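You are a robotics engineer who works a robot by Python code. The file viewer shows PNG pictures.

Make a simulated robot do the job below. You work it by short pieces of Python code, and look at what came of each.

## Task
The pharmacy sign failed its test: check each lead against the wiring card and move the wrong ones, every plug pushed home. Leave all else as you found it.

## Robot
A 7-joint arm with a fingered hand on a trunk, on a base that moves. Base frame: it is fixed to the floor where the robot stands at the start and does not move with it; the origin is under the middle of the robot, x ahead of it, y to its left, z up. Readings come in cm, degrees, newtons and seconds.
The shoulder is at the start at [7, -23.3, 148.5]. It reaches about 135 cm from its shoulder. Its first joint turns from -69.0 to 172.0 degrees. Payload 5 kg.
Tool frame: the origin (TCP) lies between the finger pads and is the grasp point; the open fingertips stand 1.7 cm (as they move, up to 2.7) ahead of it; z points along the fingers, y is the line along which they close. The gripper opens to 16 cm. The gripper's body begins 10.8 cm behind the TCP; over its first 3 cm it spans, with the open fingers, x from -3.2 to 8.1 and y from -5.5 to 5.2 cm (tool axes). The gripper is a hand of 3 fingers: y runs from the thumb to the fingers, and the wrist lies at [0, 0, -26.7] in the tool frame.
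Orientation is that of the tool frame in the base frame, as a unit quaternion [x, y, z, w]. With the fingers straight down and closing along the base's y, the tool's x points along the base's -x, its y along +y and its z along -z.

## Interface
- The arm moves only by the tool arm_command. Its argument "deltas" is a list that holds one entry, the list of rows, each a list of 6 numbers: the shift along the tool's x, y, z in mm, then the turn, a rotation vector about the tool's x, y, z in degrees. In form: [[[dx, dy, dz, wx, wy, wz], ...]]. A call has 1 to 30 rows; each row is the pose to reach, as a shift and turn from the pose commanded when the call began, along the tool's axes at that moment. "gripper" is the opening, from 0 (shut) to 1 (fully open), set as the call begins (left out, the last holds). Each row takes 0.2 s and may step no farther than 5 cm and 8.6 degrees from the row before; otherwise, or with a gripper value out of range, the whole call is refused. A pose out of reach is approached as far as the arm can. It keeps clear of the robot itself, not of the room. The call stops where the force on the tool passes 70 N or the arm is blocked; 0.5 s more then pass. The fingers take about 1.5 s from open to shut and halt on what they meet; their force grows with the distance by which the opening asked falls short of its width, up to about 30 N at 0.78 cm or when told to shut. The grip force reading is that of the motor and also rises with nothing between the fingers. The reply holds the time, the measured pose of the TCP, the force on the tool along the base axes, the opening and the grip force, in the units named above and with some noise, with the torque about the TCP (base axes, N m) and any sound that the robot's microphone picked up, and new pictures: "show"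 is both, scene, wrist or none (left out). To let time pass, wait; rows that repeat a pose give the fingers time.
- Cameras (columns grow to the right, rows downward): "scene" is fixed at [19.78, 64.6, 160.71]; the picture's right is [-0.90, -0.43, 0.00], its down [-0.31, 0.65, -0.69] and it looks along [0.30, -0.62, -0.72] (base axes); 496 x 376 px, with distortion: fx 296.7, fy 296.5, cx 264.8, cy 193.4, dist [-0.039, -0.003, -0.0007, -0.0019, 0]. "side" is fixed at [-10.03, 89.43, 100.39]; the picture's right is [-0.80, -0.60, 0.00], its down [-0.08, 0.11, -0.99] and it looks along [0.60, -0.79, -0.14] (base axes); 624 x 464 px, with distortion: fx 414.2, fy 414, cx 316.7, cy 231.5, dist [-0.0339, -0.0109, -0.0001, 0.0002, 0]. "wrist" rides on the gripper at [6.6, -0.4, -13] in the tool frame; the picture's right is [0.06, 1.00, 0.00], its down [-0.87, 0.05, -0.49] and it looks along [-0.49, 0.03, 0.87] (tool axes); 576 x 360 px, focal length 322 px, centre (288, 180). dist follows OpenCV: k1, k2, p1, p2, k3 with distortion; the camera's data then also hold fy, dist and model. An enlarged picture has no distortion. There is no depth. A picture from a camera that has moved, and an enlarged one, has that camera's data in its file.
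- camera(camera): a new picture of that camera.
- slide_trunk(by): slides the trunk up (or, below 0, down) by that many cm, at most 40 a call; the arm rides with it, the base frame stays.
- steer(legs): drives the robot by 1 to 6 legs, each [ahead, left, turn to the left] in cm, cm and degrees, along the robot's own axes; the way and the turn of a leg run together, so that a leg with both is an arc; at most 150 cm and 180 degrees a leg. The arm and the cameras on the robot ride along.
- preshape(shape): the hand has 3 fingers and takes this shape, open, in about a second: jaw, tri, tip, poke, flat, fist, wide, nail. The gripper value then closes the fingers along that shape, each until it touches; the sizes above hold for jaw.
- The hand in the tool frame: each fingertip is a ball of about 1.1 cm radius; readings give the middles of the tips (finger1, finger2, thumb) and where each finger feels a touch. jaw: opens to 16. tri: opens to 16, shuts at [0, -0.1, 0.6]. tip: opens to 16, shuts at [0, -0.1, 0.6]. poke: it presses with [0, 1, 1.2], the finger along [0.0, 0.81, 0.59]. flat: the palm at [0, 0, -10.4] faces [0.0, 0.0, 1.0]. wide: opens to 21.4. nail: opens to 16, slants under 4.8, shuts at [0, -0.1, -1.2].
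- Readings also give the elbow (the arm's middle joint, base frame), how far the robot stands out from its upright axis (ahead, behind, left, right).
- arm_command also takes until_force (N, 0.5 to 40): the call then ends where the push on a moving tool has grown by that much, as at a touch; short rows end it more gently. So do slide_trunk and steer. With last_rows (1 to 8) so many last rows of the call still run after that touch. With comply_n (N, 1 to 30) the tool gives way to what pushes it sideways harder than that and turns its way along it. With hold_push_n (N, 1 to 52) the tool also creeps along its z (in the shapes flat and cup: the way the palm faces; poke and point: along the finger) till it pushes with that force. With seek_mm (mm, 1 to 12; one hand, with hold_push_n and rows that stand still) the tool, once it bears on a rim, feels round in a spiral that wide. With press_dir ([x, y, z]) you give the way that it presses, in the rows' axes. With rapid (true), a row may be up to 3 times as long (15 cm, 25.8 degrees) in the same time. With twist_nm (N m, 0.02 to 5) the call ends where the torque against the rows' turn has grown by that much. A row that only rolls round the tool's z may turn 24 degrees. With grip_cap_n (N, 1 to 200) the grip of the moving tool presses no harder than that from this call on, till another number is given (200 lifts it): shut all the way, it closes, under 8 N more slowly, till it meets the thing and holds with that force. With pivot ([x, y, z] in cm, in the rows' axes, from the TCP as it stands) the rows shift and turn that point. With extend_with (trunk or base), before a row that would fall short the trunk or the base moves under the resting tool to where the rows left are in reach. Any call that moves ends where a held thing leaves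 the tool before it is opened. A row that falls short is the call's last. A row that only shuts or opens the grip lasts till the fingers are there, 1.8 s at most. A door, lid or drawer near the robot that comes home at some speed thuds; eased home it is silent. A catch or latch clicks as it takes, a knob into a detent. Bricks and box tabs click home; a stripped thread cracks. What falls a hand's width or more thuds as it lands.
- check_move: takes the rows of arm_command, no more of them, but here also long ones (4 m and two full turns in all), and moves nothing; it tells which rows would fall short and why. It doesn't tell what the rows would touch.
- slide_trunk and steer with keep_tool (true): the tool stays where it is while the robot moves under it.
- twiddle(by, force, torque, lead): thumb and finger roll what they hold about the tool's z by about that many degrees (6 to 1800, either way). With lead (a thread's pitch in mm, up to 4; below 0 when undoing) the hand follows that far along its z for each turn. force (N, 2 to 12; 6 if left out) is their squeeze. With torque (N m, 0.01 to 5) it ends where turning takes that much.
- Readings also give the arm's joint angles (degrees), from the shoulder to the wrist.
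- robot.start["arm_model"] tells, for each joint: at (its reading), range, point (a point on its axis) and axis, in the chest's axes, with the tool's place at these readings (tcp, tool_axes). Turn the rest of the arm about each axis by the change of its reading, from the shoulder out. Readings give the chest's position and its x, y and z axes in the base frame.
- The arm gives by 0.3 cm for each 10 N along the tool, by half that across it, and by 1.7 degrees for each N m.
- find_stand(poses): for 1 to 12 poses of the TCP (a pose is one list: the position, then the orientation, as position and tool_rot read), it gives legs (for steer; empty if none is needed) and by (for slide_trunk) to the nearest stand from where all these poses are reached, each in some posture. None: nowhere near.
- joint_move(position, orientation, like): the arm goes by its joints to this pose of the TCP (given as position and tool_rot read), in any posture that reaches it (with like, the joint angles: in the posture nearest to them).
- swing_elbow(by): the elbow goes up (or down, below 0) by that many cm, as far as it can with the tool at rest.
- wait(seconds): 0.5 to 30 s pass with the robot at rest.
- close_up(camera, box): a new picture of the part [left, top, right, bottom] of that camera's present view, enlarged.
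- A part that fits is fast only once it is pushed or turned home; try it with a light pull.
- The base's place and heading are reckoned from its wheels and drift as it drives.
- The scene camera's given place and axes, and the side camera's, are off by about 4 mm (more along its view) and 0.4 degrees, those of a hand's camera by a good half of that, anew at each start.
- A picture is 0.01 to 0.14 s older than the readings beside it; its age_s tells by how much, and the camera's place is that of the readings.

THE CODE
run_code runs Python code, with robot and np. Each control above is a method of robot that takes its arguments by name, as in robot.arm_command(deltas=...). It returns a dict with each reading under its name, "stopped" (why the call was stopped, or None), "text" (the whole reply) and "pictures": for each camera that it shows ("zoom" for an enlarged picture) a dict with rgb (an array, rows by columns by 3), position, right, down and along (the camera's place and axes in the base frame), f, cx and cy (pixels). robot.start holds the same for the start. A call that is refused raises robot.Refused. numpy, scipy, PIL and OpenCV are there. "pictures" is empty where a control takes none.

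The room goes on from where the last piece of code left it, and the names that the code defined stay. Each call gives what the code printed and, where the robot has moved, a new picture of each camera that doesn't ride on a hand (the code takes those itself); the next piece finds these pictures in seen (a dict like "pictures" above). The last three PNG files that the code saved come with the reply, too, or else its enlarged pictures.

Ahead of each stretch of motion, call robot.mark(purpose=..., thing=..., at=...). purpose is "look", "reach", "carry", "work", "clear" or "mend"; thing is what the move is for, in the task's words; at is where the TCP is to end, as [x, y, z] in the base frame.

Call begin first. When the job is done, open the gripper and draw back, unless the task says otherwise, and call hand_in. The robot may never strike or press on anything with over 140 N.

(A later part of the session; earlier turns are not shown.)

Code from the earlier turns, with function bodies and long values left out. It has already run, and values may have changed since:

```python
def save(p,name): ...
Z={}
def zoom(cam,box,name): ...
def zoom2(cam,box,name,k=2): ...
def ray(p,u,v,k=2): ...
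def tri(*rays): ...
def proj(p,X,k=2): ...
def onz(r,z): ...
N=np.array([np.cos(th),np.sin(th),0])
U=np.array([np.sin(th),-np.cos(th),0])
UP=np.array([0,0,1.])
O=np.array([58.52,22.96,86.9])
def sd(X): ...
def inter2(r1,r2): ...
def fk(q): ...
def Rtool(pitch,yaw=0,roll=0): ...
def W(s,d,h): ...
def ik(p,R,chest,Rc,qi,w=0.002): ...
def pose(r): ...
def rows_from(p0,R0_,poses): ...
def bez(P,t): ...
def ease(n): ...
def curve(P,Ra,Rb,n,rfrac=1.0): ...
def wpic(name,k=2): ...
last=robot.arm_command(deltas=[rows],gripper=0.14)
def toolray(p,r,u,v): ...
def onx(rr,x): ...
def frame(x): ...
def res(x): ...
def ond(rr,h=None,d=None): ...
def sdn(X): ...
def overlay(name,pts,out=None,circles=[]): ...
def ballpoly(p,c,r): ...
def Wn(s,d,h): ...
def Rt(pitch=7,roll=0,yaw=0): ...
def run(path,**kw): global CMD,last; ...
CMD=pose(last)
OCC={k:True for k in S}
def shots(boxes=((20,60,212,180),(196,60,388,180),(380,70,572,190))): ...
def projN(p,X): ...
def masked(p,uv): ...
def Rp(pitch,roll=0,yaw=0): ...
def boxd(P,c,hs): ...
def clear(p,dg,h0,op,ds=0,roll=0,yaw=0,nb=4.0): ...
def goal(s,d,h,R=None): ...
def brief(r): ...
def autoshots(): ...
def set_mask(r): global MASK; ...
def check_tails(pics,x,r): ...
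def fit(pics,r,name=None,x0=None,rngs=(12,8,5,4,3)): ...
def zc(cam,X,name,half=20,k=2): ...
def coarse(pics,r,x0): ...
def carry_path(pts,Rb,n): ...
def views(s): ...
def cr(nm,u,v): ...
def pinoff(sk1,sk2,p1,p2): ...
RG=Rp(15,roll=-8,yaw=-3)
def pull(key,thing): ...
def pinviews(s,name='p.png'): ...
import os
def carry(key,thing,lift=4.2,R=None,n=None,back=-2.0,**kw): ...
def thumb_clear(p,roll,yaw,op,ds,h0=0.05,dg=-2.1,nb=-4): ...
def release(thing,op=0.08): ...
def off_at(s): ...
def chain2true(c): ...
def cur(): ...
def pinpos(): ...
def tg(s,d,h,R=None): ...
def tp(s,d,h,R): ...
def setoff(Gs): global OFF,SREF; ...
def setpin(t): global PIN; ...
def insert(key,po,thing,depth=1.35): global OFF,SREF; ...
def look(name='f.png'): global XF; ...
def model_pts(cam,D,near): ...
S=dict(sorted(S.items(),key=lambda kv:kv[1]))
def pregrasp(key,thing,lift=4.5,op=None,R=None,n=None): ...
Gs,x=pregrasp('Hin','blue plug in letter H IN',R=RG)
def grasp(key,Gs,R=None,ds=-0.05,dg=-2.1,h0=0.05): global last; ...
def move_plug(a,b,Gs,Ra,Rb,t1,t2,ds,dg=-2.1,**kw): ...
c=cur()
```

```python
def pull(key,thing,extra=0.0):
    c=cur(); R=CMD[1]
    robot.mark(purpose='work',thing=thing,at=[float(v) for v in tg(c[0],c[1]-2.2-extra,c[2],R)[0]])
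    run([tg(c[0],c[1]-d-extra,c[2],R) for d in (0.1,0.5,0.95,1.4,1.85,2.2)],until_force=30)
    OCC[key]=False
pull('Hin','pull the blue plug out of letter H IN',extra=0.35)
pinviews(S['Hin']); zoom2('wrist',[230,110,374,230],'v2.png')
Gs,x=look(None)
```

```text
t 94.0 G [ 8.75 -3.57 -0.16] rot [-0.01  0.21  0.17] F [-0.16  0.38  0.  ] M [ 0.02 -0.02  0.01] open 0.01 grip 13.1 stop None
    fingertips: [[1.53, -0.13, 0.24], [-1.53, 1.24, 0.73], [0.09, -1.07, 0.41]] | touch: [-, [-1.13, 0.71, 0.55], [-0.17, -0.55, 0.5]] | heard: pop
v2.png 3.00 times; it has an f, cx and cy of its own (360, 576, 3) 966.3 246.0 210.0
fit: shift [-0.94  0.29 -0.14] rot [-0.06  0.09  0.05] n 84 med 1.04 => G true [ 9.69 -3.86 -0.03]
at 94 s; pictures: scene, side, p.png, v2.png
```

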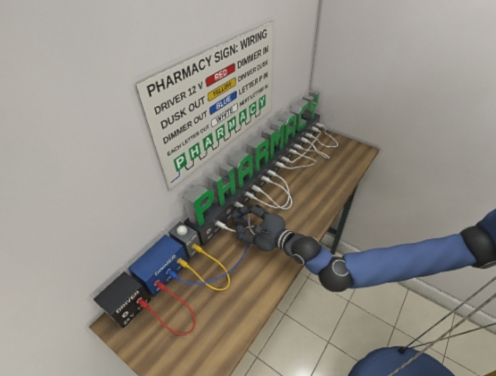

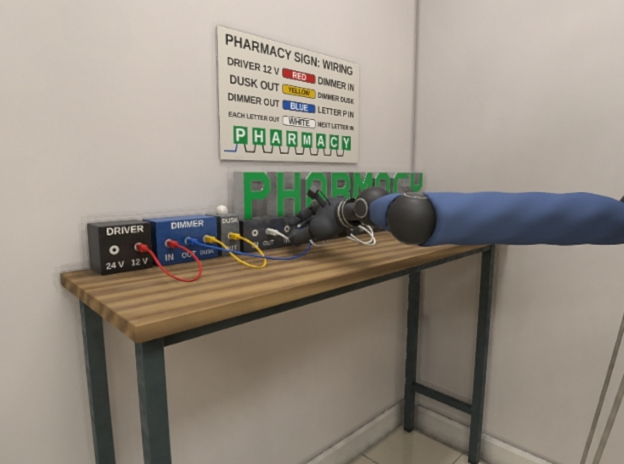

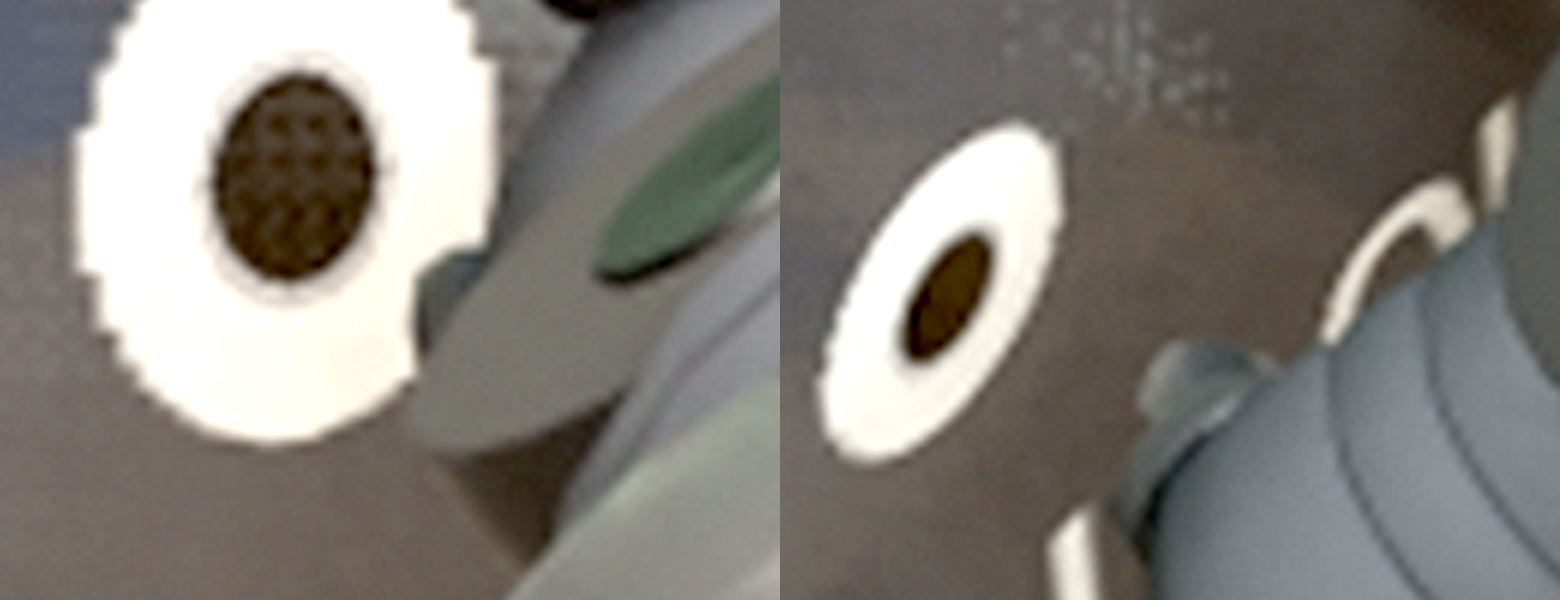

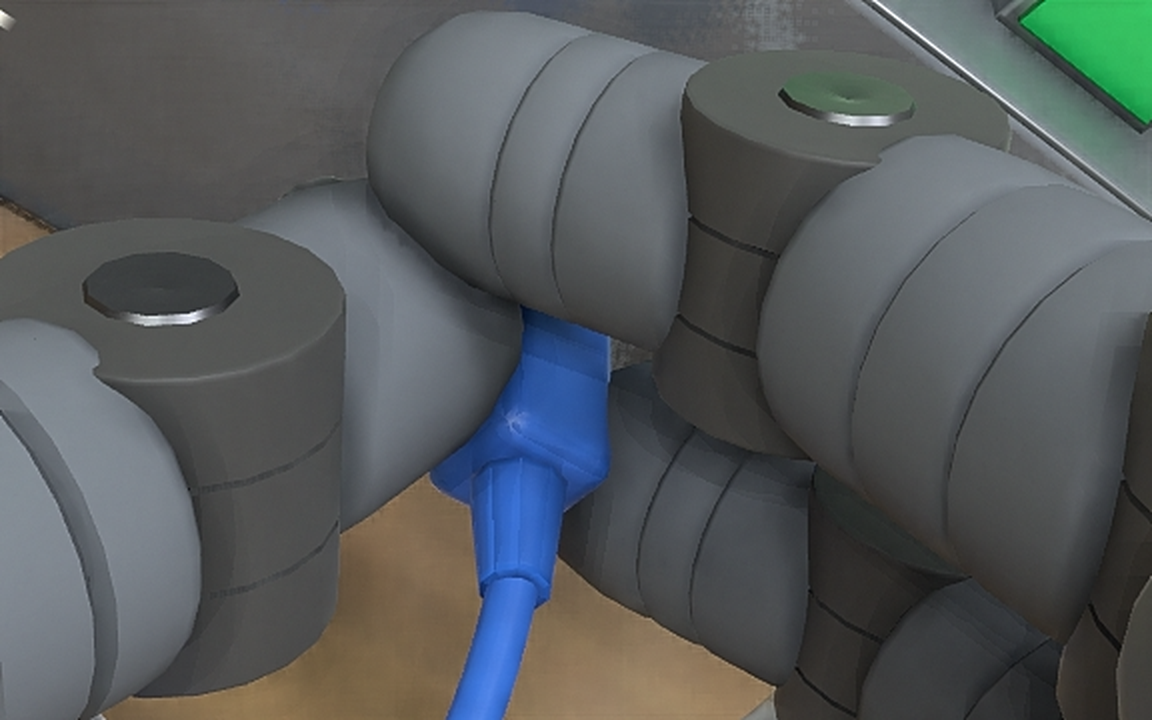

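```python
def pin_scene(sk,p,h):
    # socket ray pins the camera offset; returns pin relative to socket for an assumed height
    M=np.array([U,N,UP]); o,d0=cr('x2.png',*sk); o,d1=cr('x2.png',*p)
    a=o+d0*((O-o)@N)/(d0@N)
    return [M@(o+d1*(a[2]+hh-o[2])/d1[2]-a) for hh in h]
print(pin_scene((947,297),(1177,387),(-0.15,0,0.15)))
print(Gs,cur())
```

```text
[array([ 0.26, -1.06, -0.15]), array([ 0.17, -1.15,  0.  ]), array([ 0.08, -1.24,  0.15])]
[ 9.69 -3.86 -0.03] [ 9.5  -4.25  0.05]
at 94 s; pictures: none, as the robot has not moved
```

```python
setpin([S['Hin']+0.14,-1.2,0.04])
carry('Pin','blue plug, to letter P IN')
Gs,x=look('f2.png'); print(cur(),pinpos())
```

```text
PIN [-0.07  0.31  3.51]
t 96.4 G [-1.39 -3.4  -0.18] rot [0.05 0.04 0.04] F [ 1.49 -0.49  0.4 ] M [-0.02 -0.01  0.01] open 0.01 grip 14.1 stop None
    fingertips: [[1.53, -0.06, 0.39], [-1.47, 1.41, 0.69], [0.09, -1.07, 0.41]] | touch: [-, [-1.08, 0.68, 0.6], [-0.14, -0.4, 0.47]]
fit: shift [-1.16  0.17  0.14] rot [-0.    0.02 -0.04] n 54 med 0.28 => G true [-0.23 -3.57 -0.32]
[-0.24 -3.85  0.01] [-0.  -0.8  0. ]
at 97 s; pictures: scene, side, p.png, w1.png, f2.png
```

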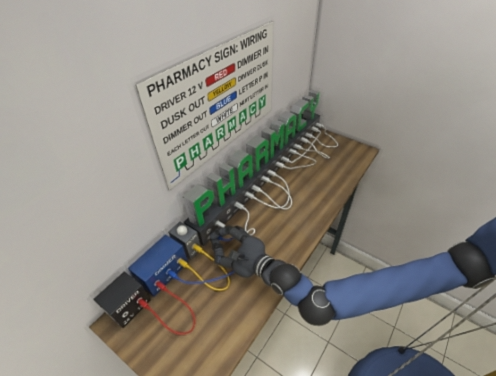

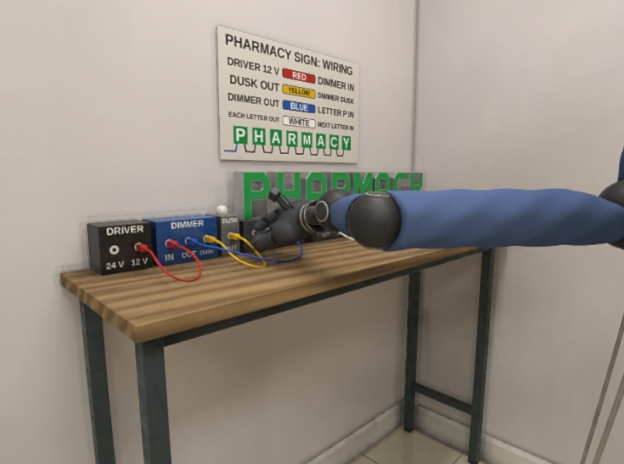

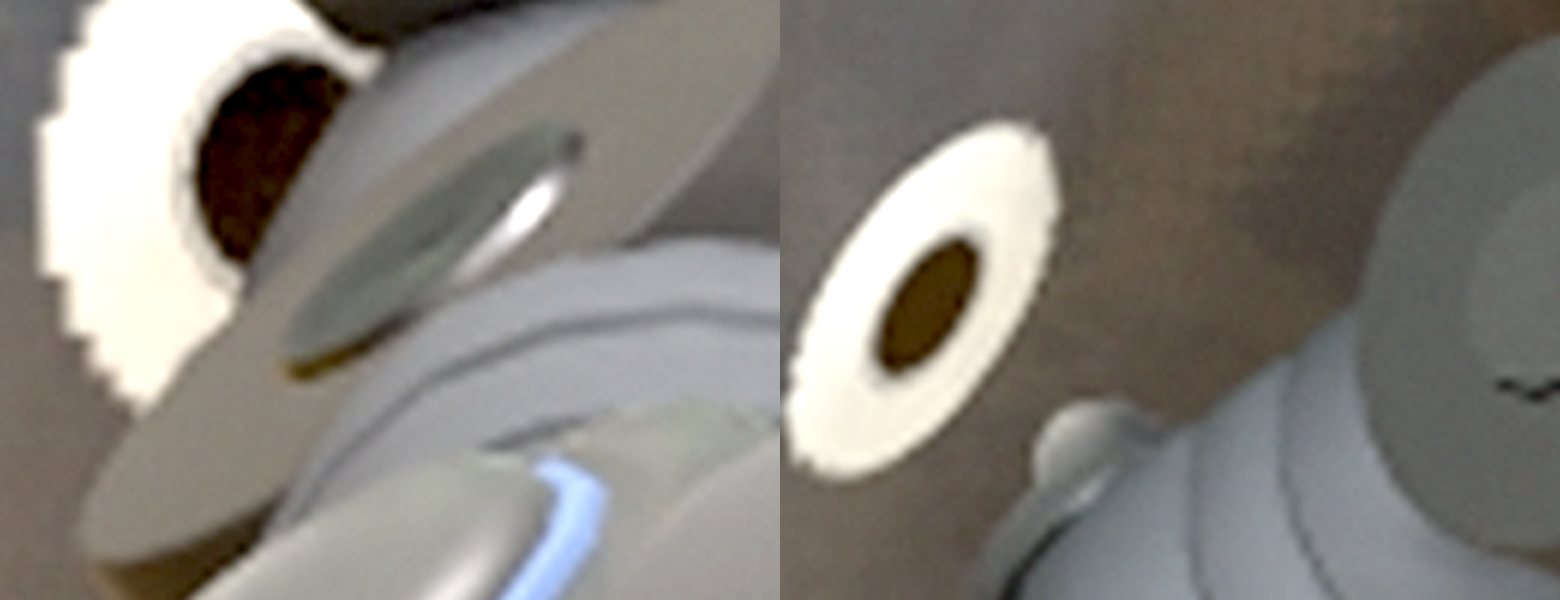

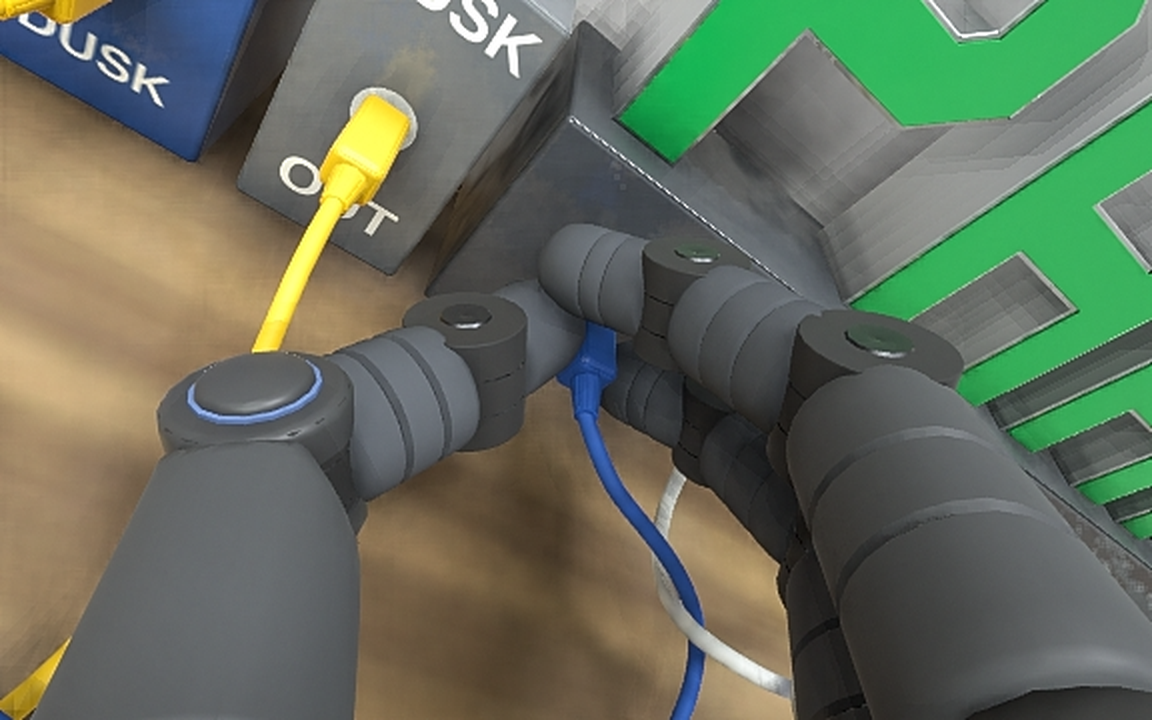

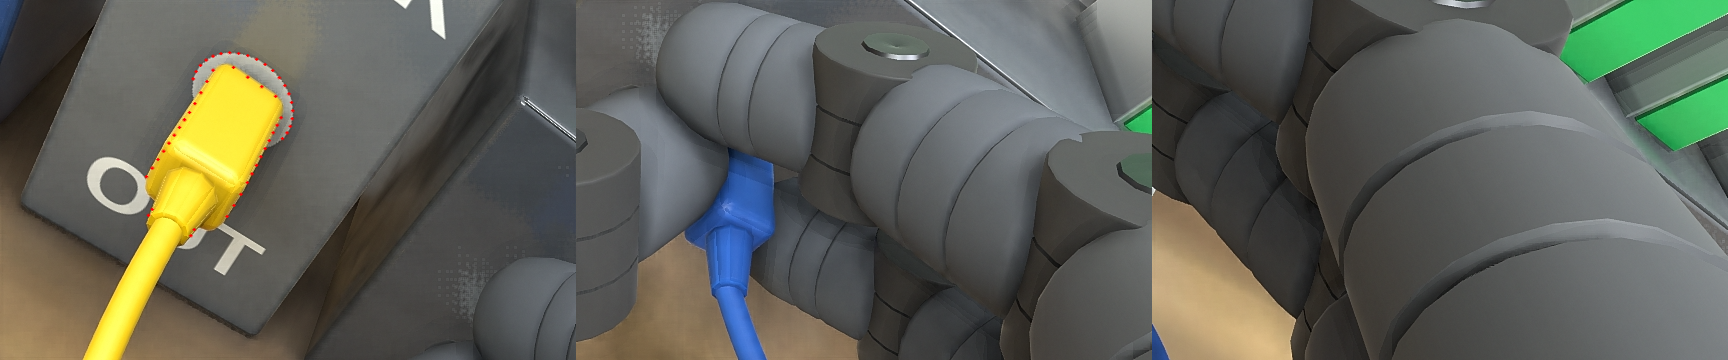

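```python
print(pin_scene((928,307),(1074,452),(-0.3,-0.15,0,0.15)))
def side_rel(sk,p,d):
    M=np.array([U,N,UP]); o,d0=cr('x1.png',*sk); o,d1=cr('x1.png',*p)
    a=o+d0*((O-o)@N)/(d0@N); b=o+d1*(((a-o)@N)+d)/(d1@N); return M@(b-a)
now=[side_rel((283,167),(283,357),d) for d in (-5.6,-5.9)]
keep=(Z['x1.png'],Z['x2.png'])
pinviews(S['Hin'],'tmp.png'); os.remove('tmp.png')
print('at Hin',[side_rel((293,177),(597,265),d) for d in (-6.0,-6.3)]); print('now',now)
Z['x1.png'],Z['x2.png']=keep
```

```text
[array([-0.07, -0.81, -0.3 ]), array([-0.14, -0.9 , -0.15]), array([-0.21, -0.98,  0.  ]), array([-0.28, -1.07,  0.15])]
at Hin [array([-3.95, -6.  ,  0.7 ]), array([-4.21, -6.3 ,  0.75])]
now [array([-4.02, -5.6 ,  0.48]), array([-4.24, -5.9 ,  0.53])]
at 97 s; pictures: 326_zoom.png, 327_zoom.png
```

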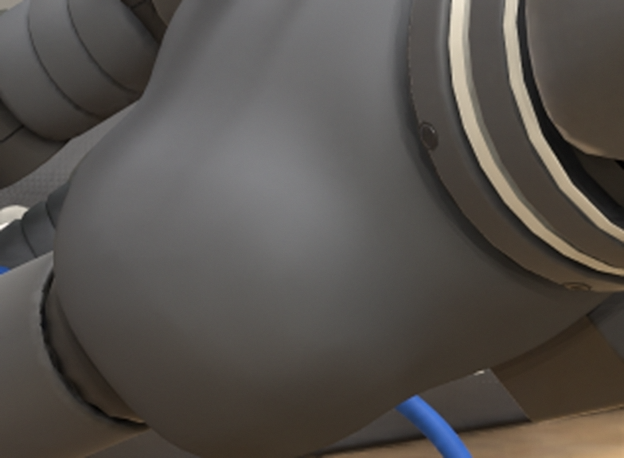

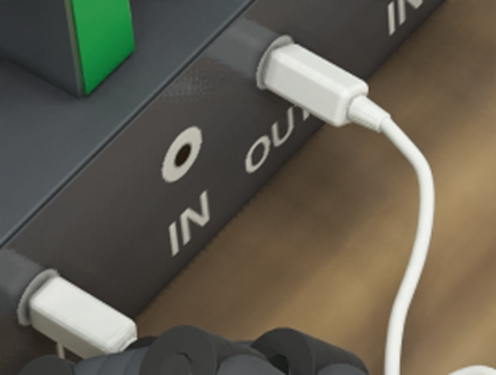

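```python
ok=insert('Pin',np.array([-0.13,-0.89,-0.17]),'push the blue plug home in letter P IN'); print(ok)
if ok:
    release('blue plug in letter P IN')
    Gs,x=pregrasp('Hout','white plug parked in H OUT',R=Rp(15,14,-1.5))
    zoom2('scene',[170,190,280,300],'x2b.png')
else:
    pinviews(S['Pin']); wpic('w1.png')
```

```text
t 98.8 G [-1.2  -1.53 -0.1 ] rot [-0.13 -0.31 -0.24] F [  1.16 -10.64   0.1 ] M [-0.11  0.01 -0.03] open 0.01 grip 30.3 stop None
    fingertips: [[1.49, -0.18, 0.31], [-1.47, 1.28, 0.69], [-0.01, -0.9, 0.31]] | touch: [-, [-1.04, 0.72, 0.5], [-0.14, -0.37, 0.42]]
False
at 99 s; pictures: scene, side, p.png, w1.png
```

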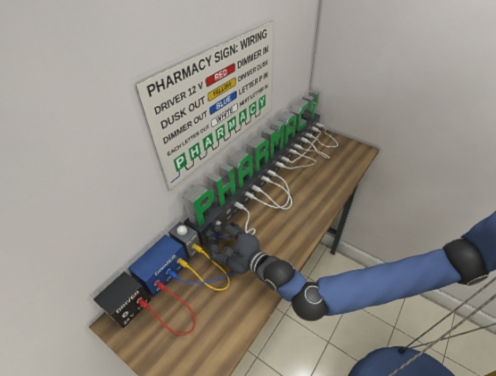

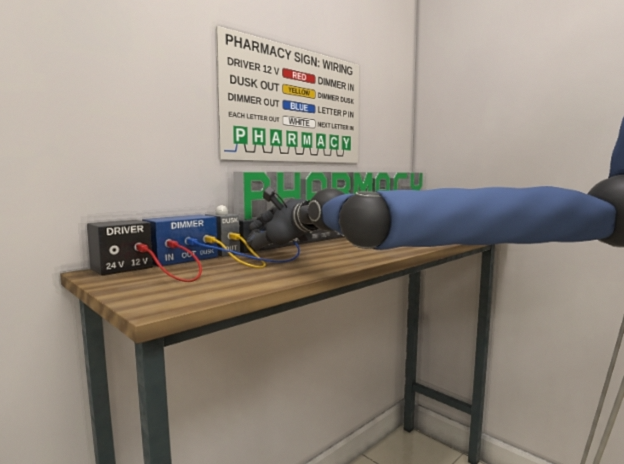

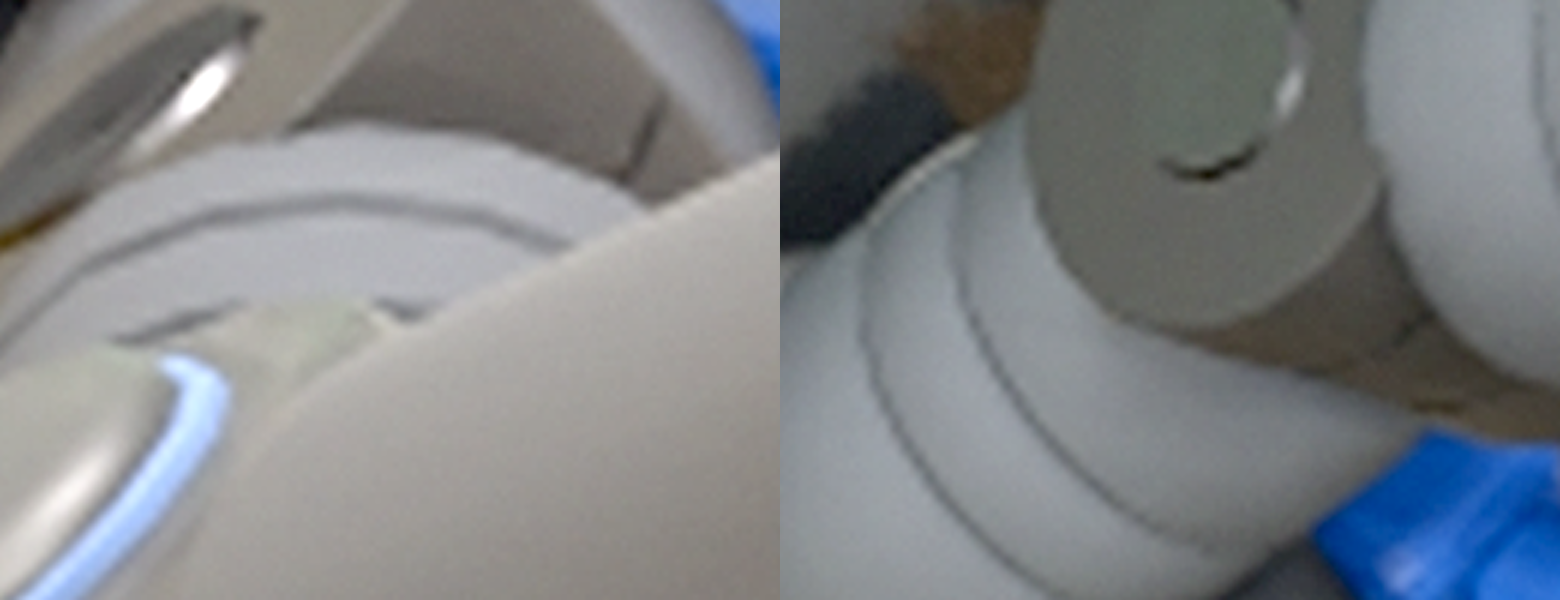

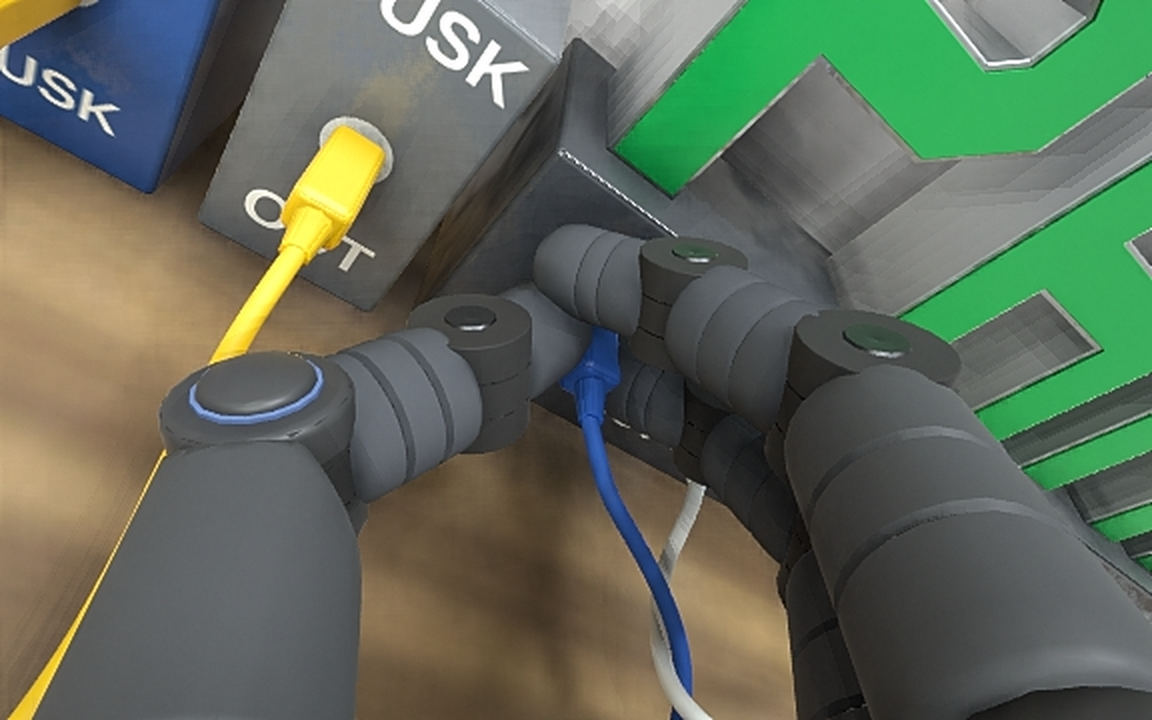

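```python
def push_more(key,by=0.4):
    p=pinpos(); R=CMD[1]
    run([tp(p[0],p[1]+by*t,p[2],R) for t in (0.5,1)],until_force=16)
    ok='snap' in last['text']
    if ok: OCC[key]=True
    return ok
ok=push_more('Pin'); print(ok)
wpic('w1.png'); Gs,x=look(None)
```

```text
t 99.4 G [-1.29 -1.32 -0.12] rot [-0.13 -0.31 -0.24] F [ -2.03 -13.03  -1.7 ] M [-0.09 -0.01 -0.04] open 0.01 grip 30.7 stop None
    fingertips: [[1.49, -0.18, 0.31], [-1.47, 1.28, 0.69], [-0.01, -0.9, 0.31]] | touch: [-, [-1.06, 0.81, 0.49], [-0.14, -0.42, 0.47]] | heard: snap
True
fit: shift [-1.06  0.51 -0.1 ] rot [-0.06  0.05  0.  ] n 96 med 0.42 => G true [-0.22 -1.83 -0.02]
at 99 s; pictures: scene, side, w1.png
```

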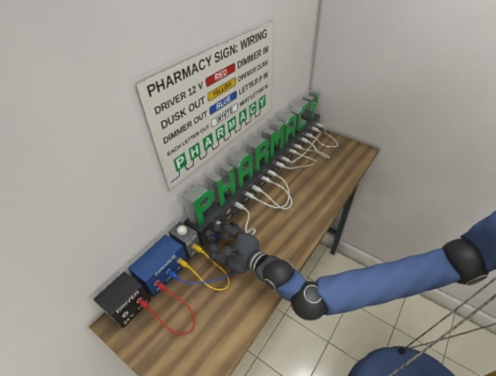

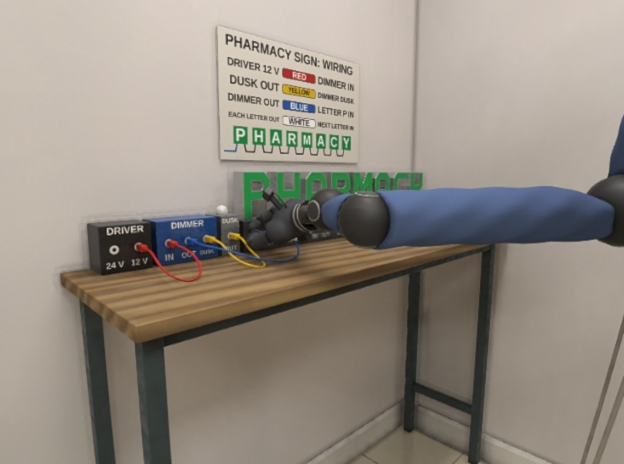

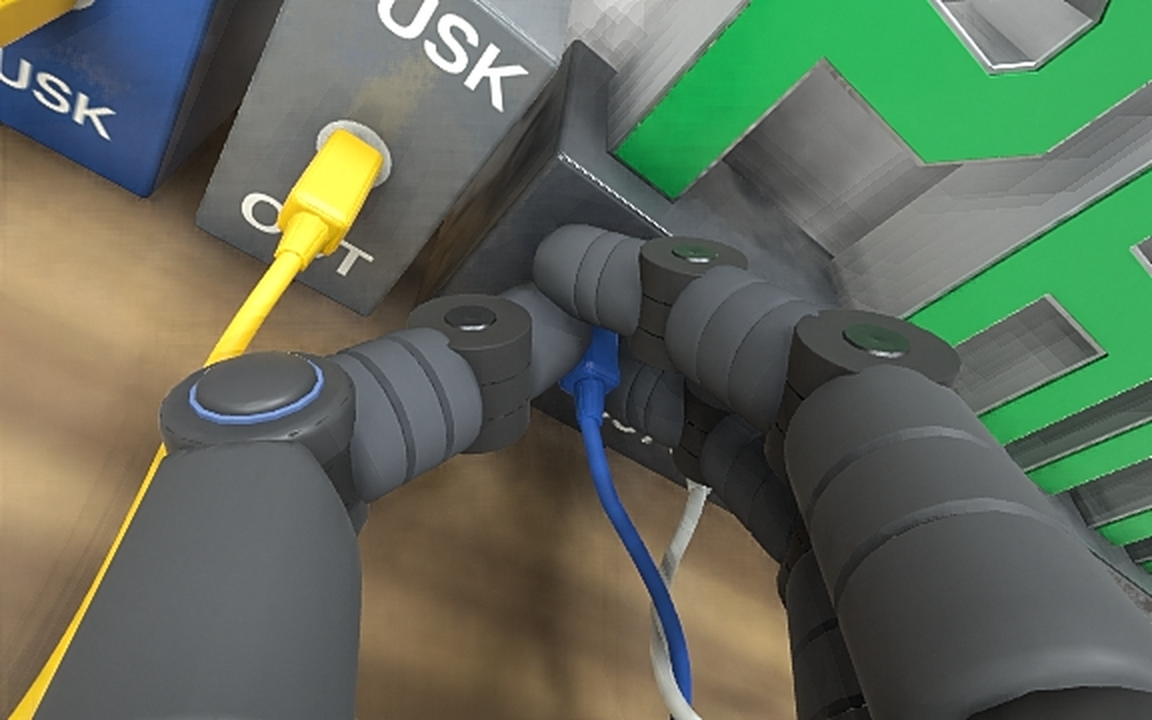

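```python
def release(thing,op=0.08):
    c=cur(); R=CMD[1]; d=min(c[1]-0.4,-1.9)
    robot.mark(purpose='clear',thing=thing,at=[float(v) for v in tg(c[0],-3.6,1.6,R)[0]])
    run([tg(c[0],d,c[2],R),tg(c[0],d-0.1,c[2]+0.05,R),tg(c[0],-2.8,0.5,R),tg(c[0],-3.6,1.6,R)],gripper=op)
release('blue plug in letter P IN')
RM=Rp(15,8,-3)
Gs,x=pregrasp('Hout','white plug parked in H OUT',R=RM)
zoom2('scene',[170,190,280,300],'x2b.png')
```

```text
t 100.7 G [-1.35 -3.09  1.48] rot [ 0.06 -0.25 -0.01] F [ 0.75 -0.29  0.4 ] M [ 0.02 -0.01  0.02] open 1.54 grip 0.2 stop None
    fingertips: [[1.52, 1.7, 0.59], [-1.48, 1.76, 0.56], [-0.06, -1.99, 0.57]]
t 102.6 G [13.08 -3.59  2.6 ] rot [ 0.78 15.8  -0.16] F [ 0.72 -0.8   0.1 ] M [-0.01 -0.05 -0.02] open 1.44 grip 0.1 stop None
    fingertips: [[1.52, 1.7, 0.59], [-1.5, 1.68, 0.6], [0.02, -1.88, 0.37]]
[4.9, 7.4, -39.2, 99.2, 42.8, -27.2, 71.4]
fit: shift [-1.02  0.48 -0.03] rot [-0.07 -0.13 -0.08] n 143 med 0.92 => G true [14.11 -4.07  2.63]
x2b.png 3.38 times; it has an f, cx and cy of its own (375, 496, 3) 1002.4 383.3 11.4
at 103 s; pictures: scene, side, w1.png, x2b.png
```

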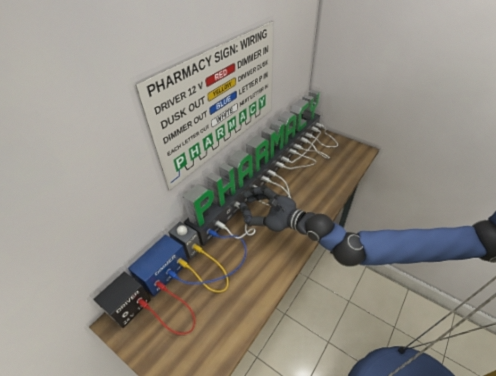

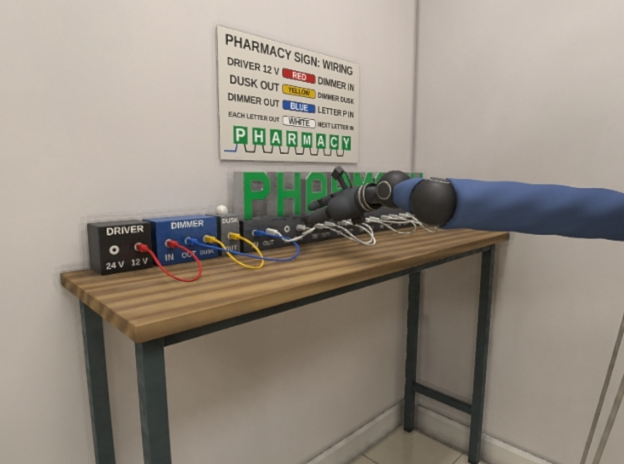

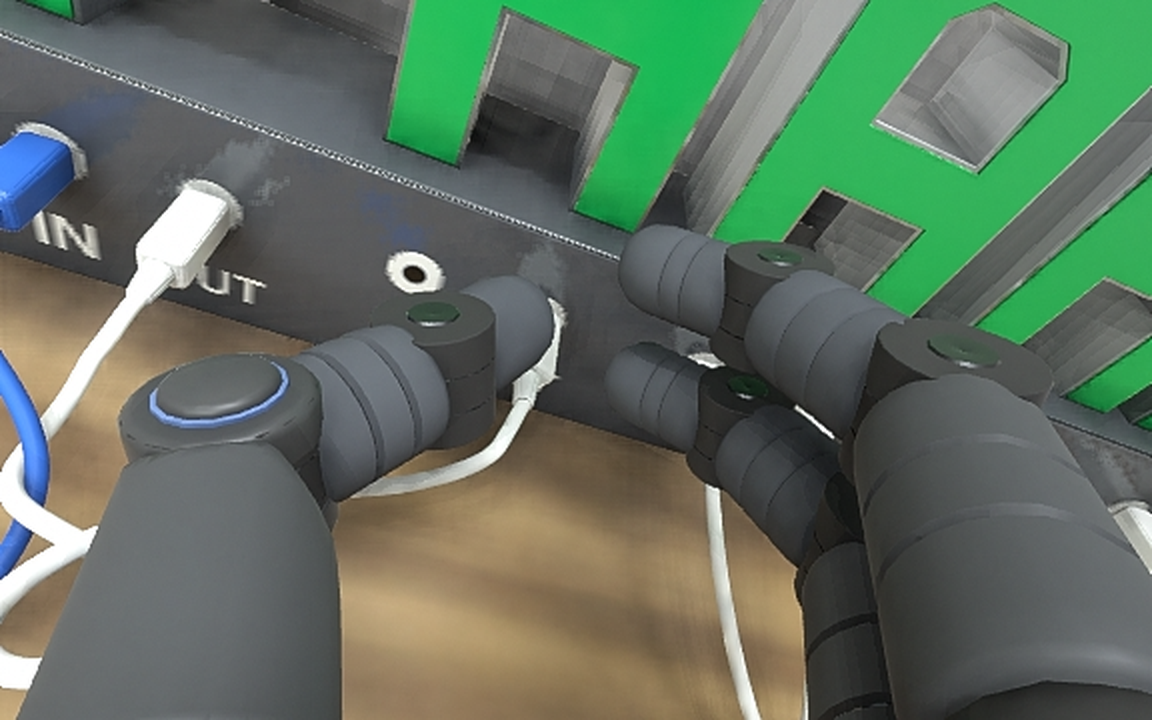

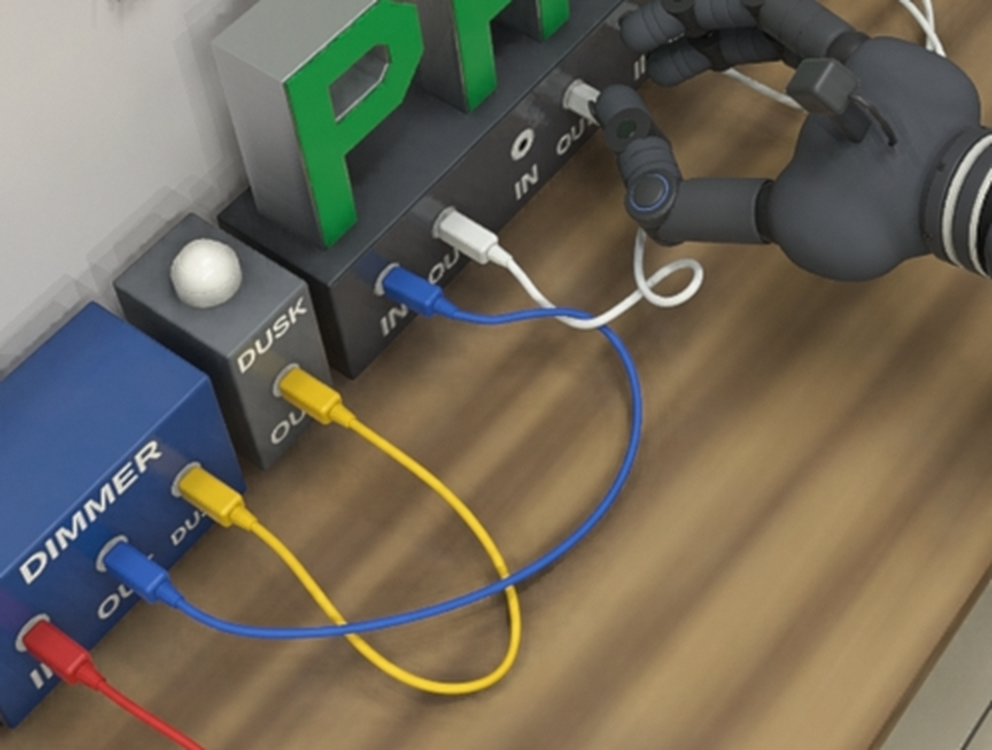

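```python
def grasp(key,Gs,R=None,ds=-0.05,dg=-2.05,h0=0.05):
    R=RG if R is None else R
    s=S[key]+ds; setoff(Gs); c=cur()
    run([tg(s+0.3*(c[0]-s),-3.6,min(1.9,c[2]-0.4),R),tg(s,-2.9,1.1,R),tg(s,dg-0.25,0.4,R),tg(s,dg,h0,R)],until_force=8)
    if last['stopped']: return False
    g2,x=look(None); wpic('w1.png')
    if abs(g2[0]-s)>0.35 or abs(g2[2]-h0)>0.38: print('off'); return False
    setoff(g2)
    run([tg(s,max(g2[1],dg),h0,R)]*4,gripper=0)
    t=last.get('touch')
    return bool(t and t[1] and t[2]) and last['grip_force']>12
ok=grasp('Hout',Gs,R=RM,ds=0.0); print(ok)
if ok:
    zoom2('wrist',[230,110,374,230],'v1.png')
    pull('Hout','pull the parked white plug out of H OUT')
    zoom2('wrist',[230,110,374,230],'v2.png'); pinviews(S['Hout']); Gs,x=look(None); print(cur())
```

```text
OFF [ 1.12 -0.21 -0.09]
t 104.4 G [12.62 -1.54 -0.02] rot [ 0.78 15.8  -0.16] F [ 0.   -0.71  0.3 ] M [-0.    0.02  0.04] open 1.44 grip 0.1 stop None
    fingertips: [[1.52, 1.7, 0.59], [-1.5, 1.68, 0.6], [0.02, -1.88, 0.37]]
fit: shift [-0.93  0.41 -0.21] rot [ 0.06 -0.    0.1 ] n 107 med 0.78 => G true [13.55 -1.94  0.18]
OFF [ 1.09 -0.11  0.04]
t 105.6 G [12.57 -1.68 -0.09] rot [ 0.77 15.96 -0.19] F [-0.03 -0.4   0.03] M [-0.03 -0.01  0.01] open 0.51 grip 16.1 stop None
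    fingertips: [[1.46, 0.53, 0.6], [-1.47, 1.6, 0.72], [0.03, -1.65, 0.55]]
False
at 106 s; pictures: scene, side, w1.png
```

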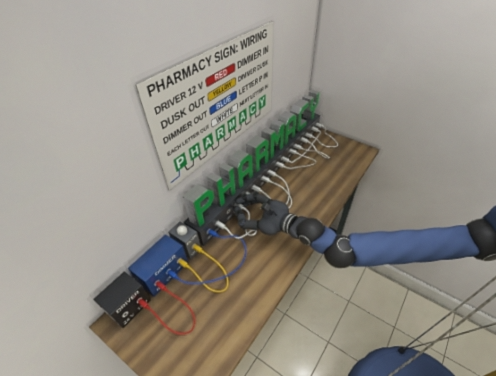

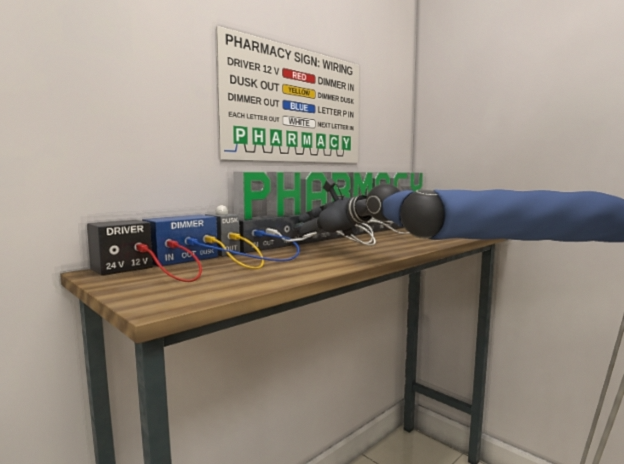

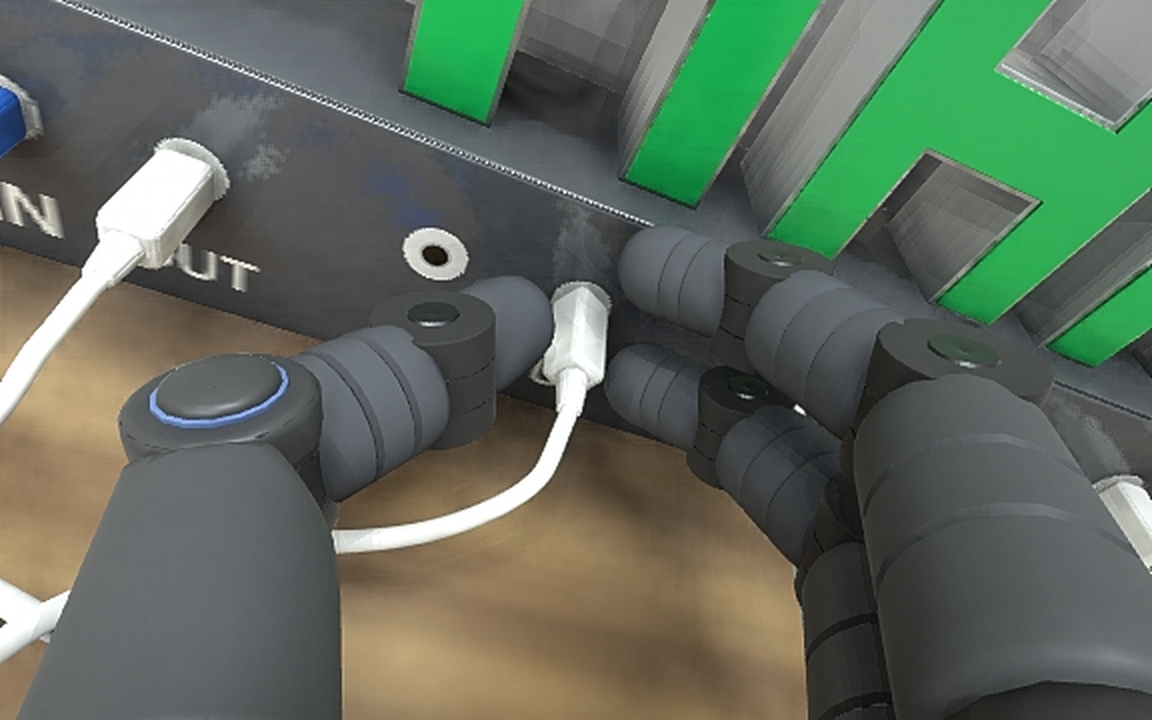

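```python
def held(): 
    t=last.get('touch'); return bool(t and t[1] and t[2]) and last['grip_force']>12
last=robot.wait(seconds=0.5); brief(last)
if held():
    zoom2('wrist',[230,110,374,230],'v1.png')
    pull('Hout','pull the parked white plug out of H OUT')
    zoom2('wrist',[230,110,374,230],'v2.png'); pinviews(S['Hout']); Gs,x=look(None); print(cur())
```

```text
t 106.1 G [12.48 -1.52 -0.13] rot [ 0.81 16.   -0.  ] F [-0.45  0.76 -0.18] M [0.01 0.02 0.02] open 0.28 grip 29.3 stop None
    fingertips: [[1.53, -0.23, 0.32], [-1.5, 1.37, 0.58], [-0.01, -1.05, 0.24]] | touch: [-, [-0.98, 0.82, 0.52], [-0.18, -0.56, 0.44]]
v1.png 3.00 times; it has an f, cx and cy of its own (360, 576, 3) 966.3 246.0 210.0
t 107.6 G [12.54 -3.82 -0.28] rot [ 0.8  15.87 -0.25] F [-0.7  -0.71  0.3 ] M [-0.03  0.04 -0.04] open 0.11 grip 30.5 stop None
    fingertips: [[1.53, -0.23, 0.32], [-1.53, 1.38, 0.71], [-0.01, -1.05, 0.24]] | touch: [-, [-0.97, 0.79, 0.57], [0.0, -0.5, 0.42]] | heard: pop
v2.png 3.00 times; it has an f, cx and cy of its own (360, 576, 3) 966.3 246.0 210.0
fit: shift [-0.83  0.21  0.08] rot [-0.02  0.14  0.19] n 160 med 0.74 => G true [13.37 -4.03 -0.36]
[13.6  -4.14  0.05]
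at 108 s; pictures: scene, side, v1.png, v2.png, p.png
```

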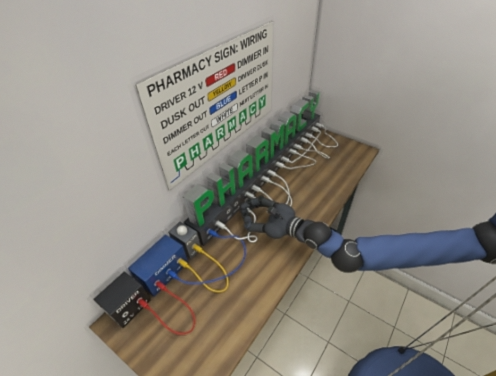

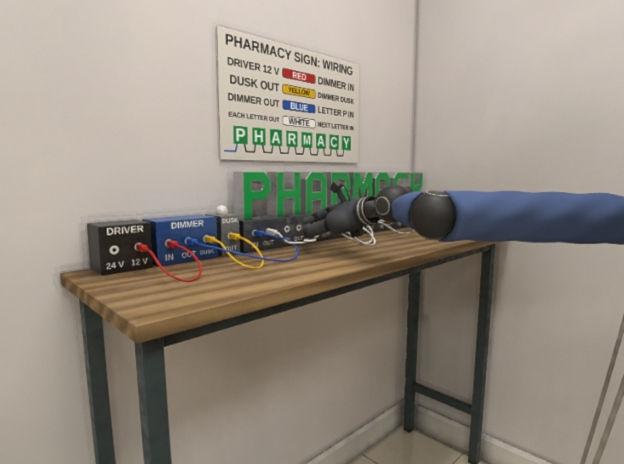

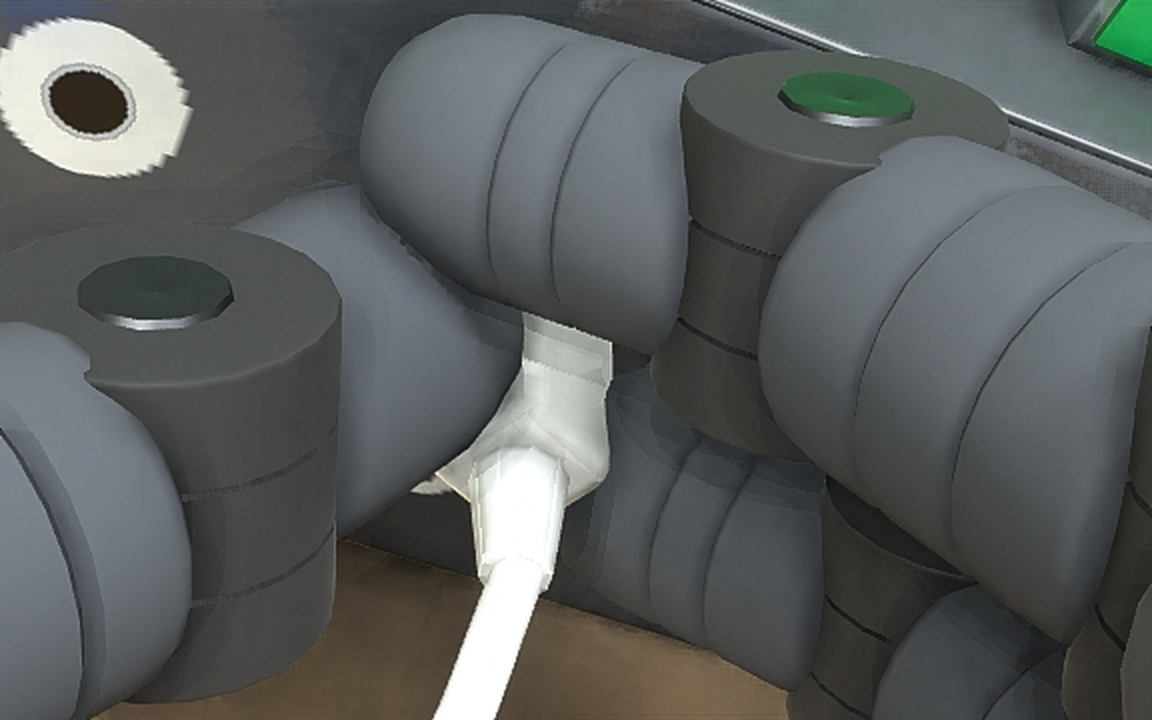

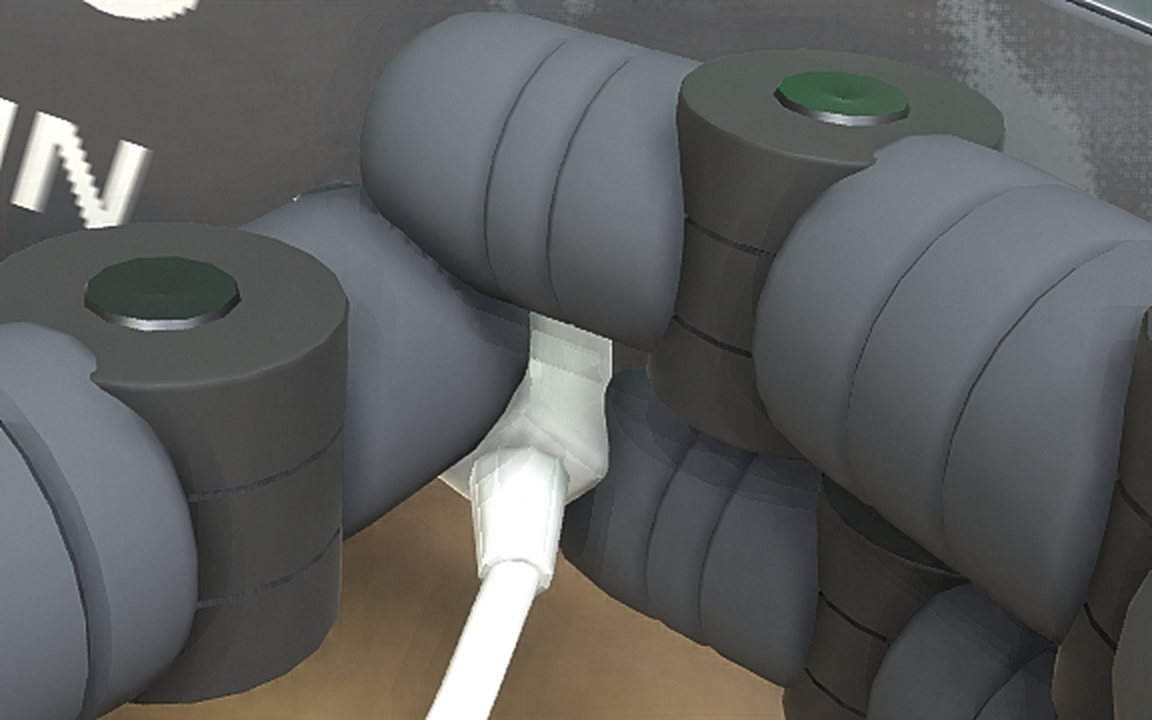

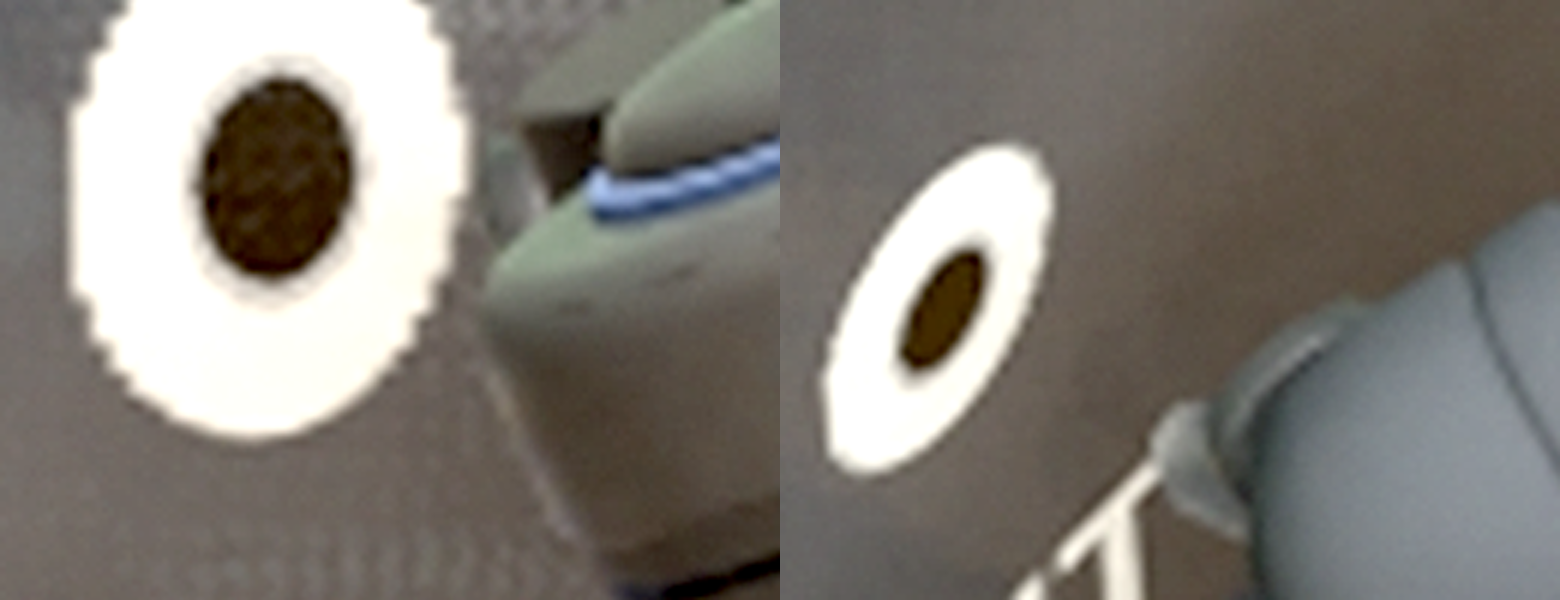

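```python
cand=pin_scene((941,309),(1190,458),(-0.3,-0.15,0)); print(cand)
ref=side_rel((277,178),(590,200),-9.9); print('ring ref',ref)
setpin(np.array([S['Hout'],0,0])+cand[1])
R=CMD[1]; s=S['Hin']
robot.mark(purpose='carry',thing='white plug of the P OUT lead, to letter H IN',at=[float(v) for v in tp(s,0.8,0,R)[0]])
run(carry_path([(s+3.5,-1.6,0.3),(s,-1.6,0.3),(s,-0.8,0)],R,5))
pinviews(s); wpic('w1.png'); Gs,x=look(None); print(cur(),pinpos())
```

```text
[array([ 0.13, -1.28, -0.3 ]), array([ 0.03, -1.37, -0.15]), array([-0.07, -1.46,  0.  ])]
ring ref [-7.71 -9.9   1.56]
PIN [-0.23  0.04  3.28]
t 109.0 G [ 8.26 -3.1   0.07] rot [ 0.78 15.8  -0.16] F [0.76 0.31 0.2 ] M [0.04 0.04 0.04] open 0.11 grip 30.2 stop None
    fingertips: [[1.53, -0.23, 0.32], [-1.53, 1.38, 0.71], [-0.01, -1.05, 0.24]] | touch: [-, [-0.99, 0.76, 0.69], [-0.12, -0.47, 0.38]]
fit: shift [-1.2   0.38 -0.14] rot [-0.03 -0.1  -0.25] n 117 med 0.61 => G true [ 9.47 -3.48  0.2 ]
[ 9.57 -3.57  0.2 ] [ 9.6 -0.8  0. ]
at 109 s; pictures: scene, side, p.png, w1.png
```

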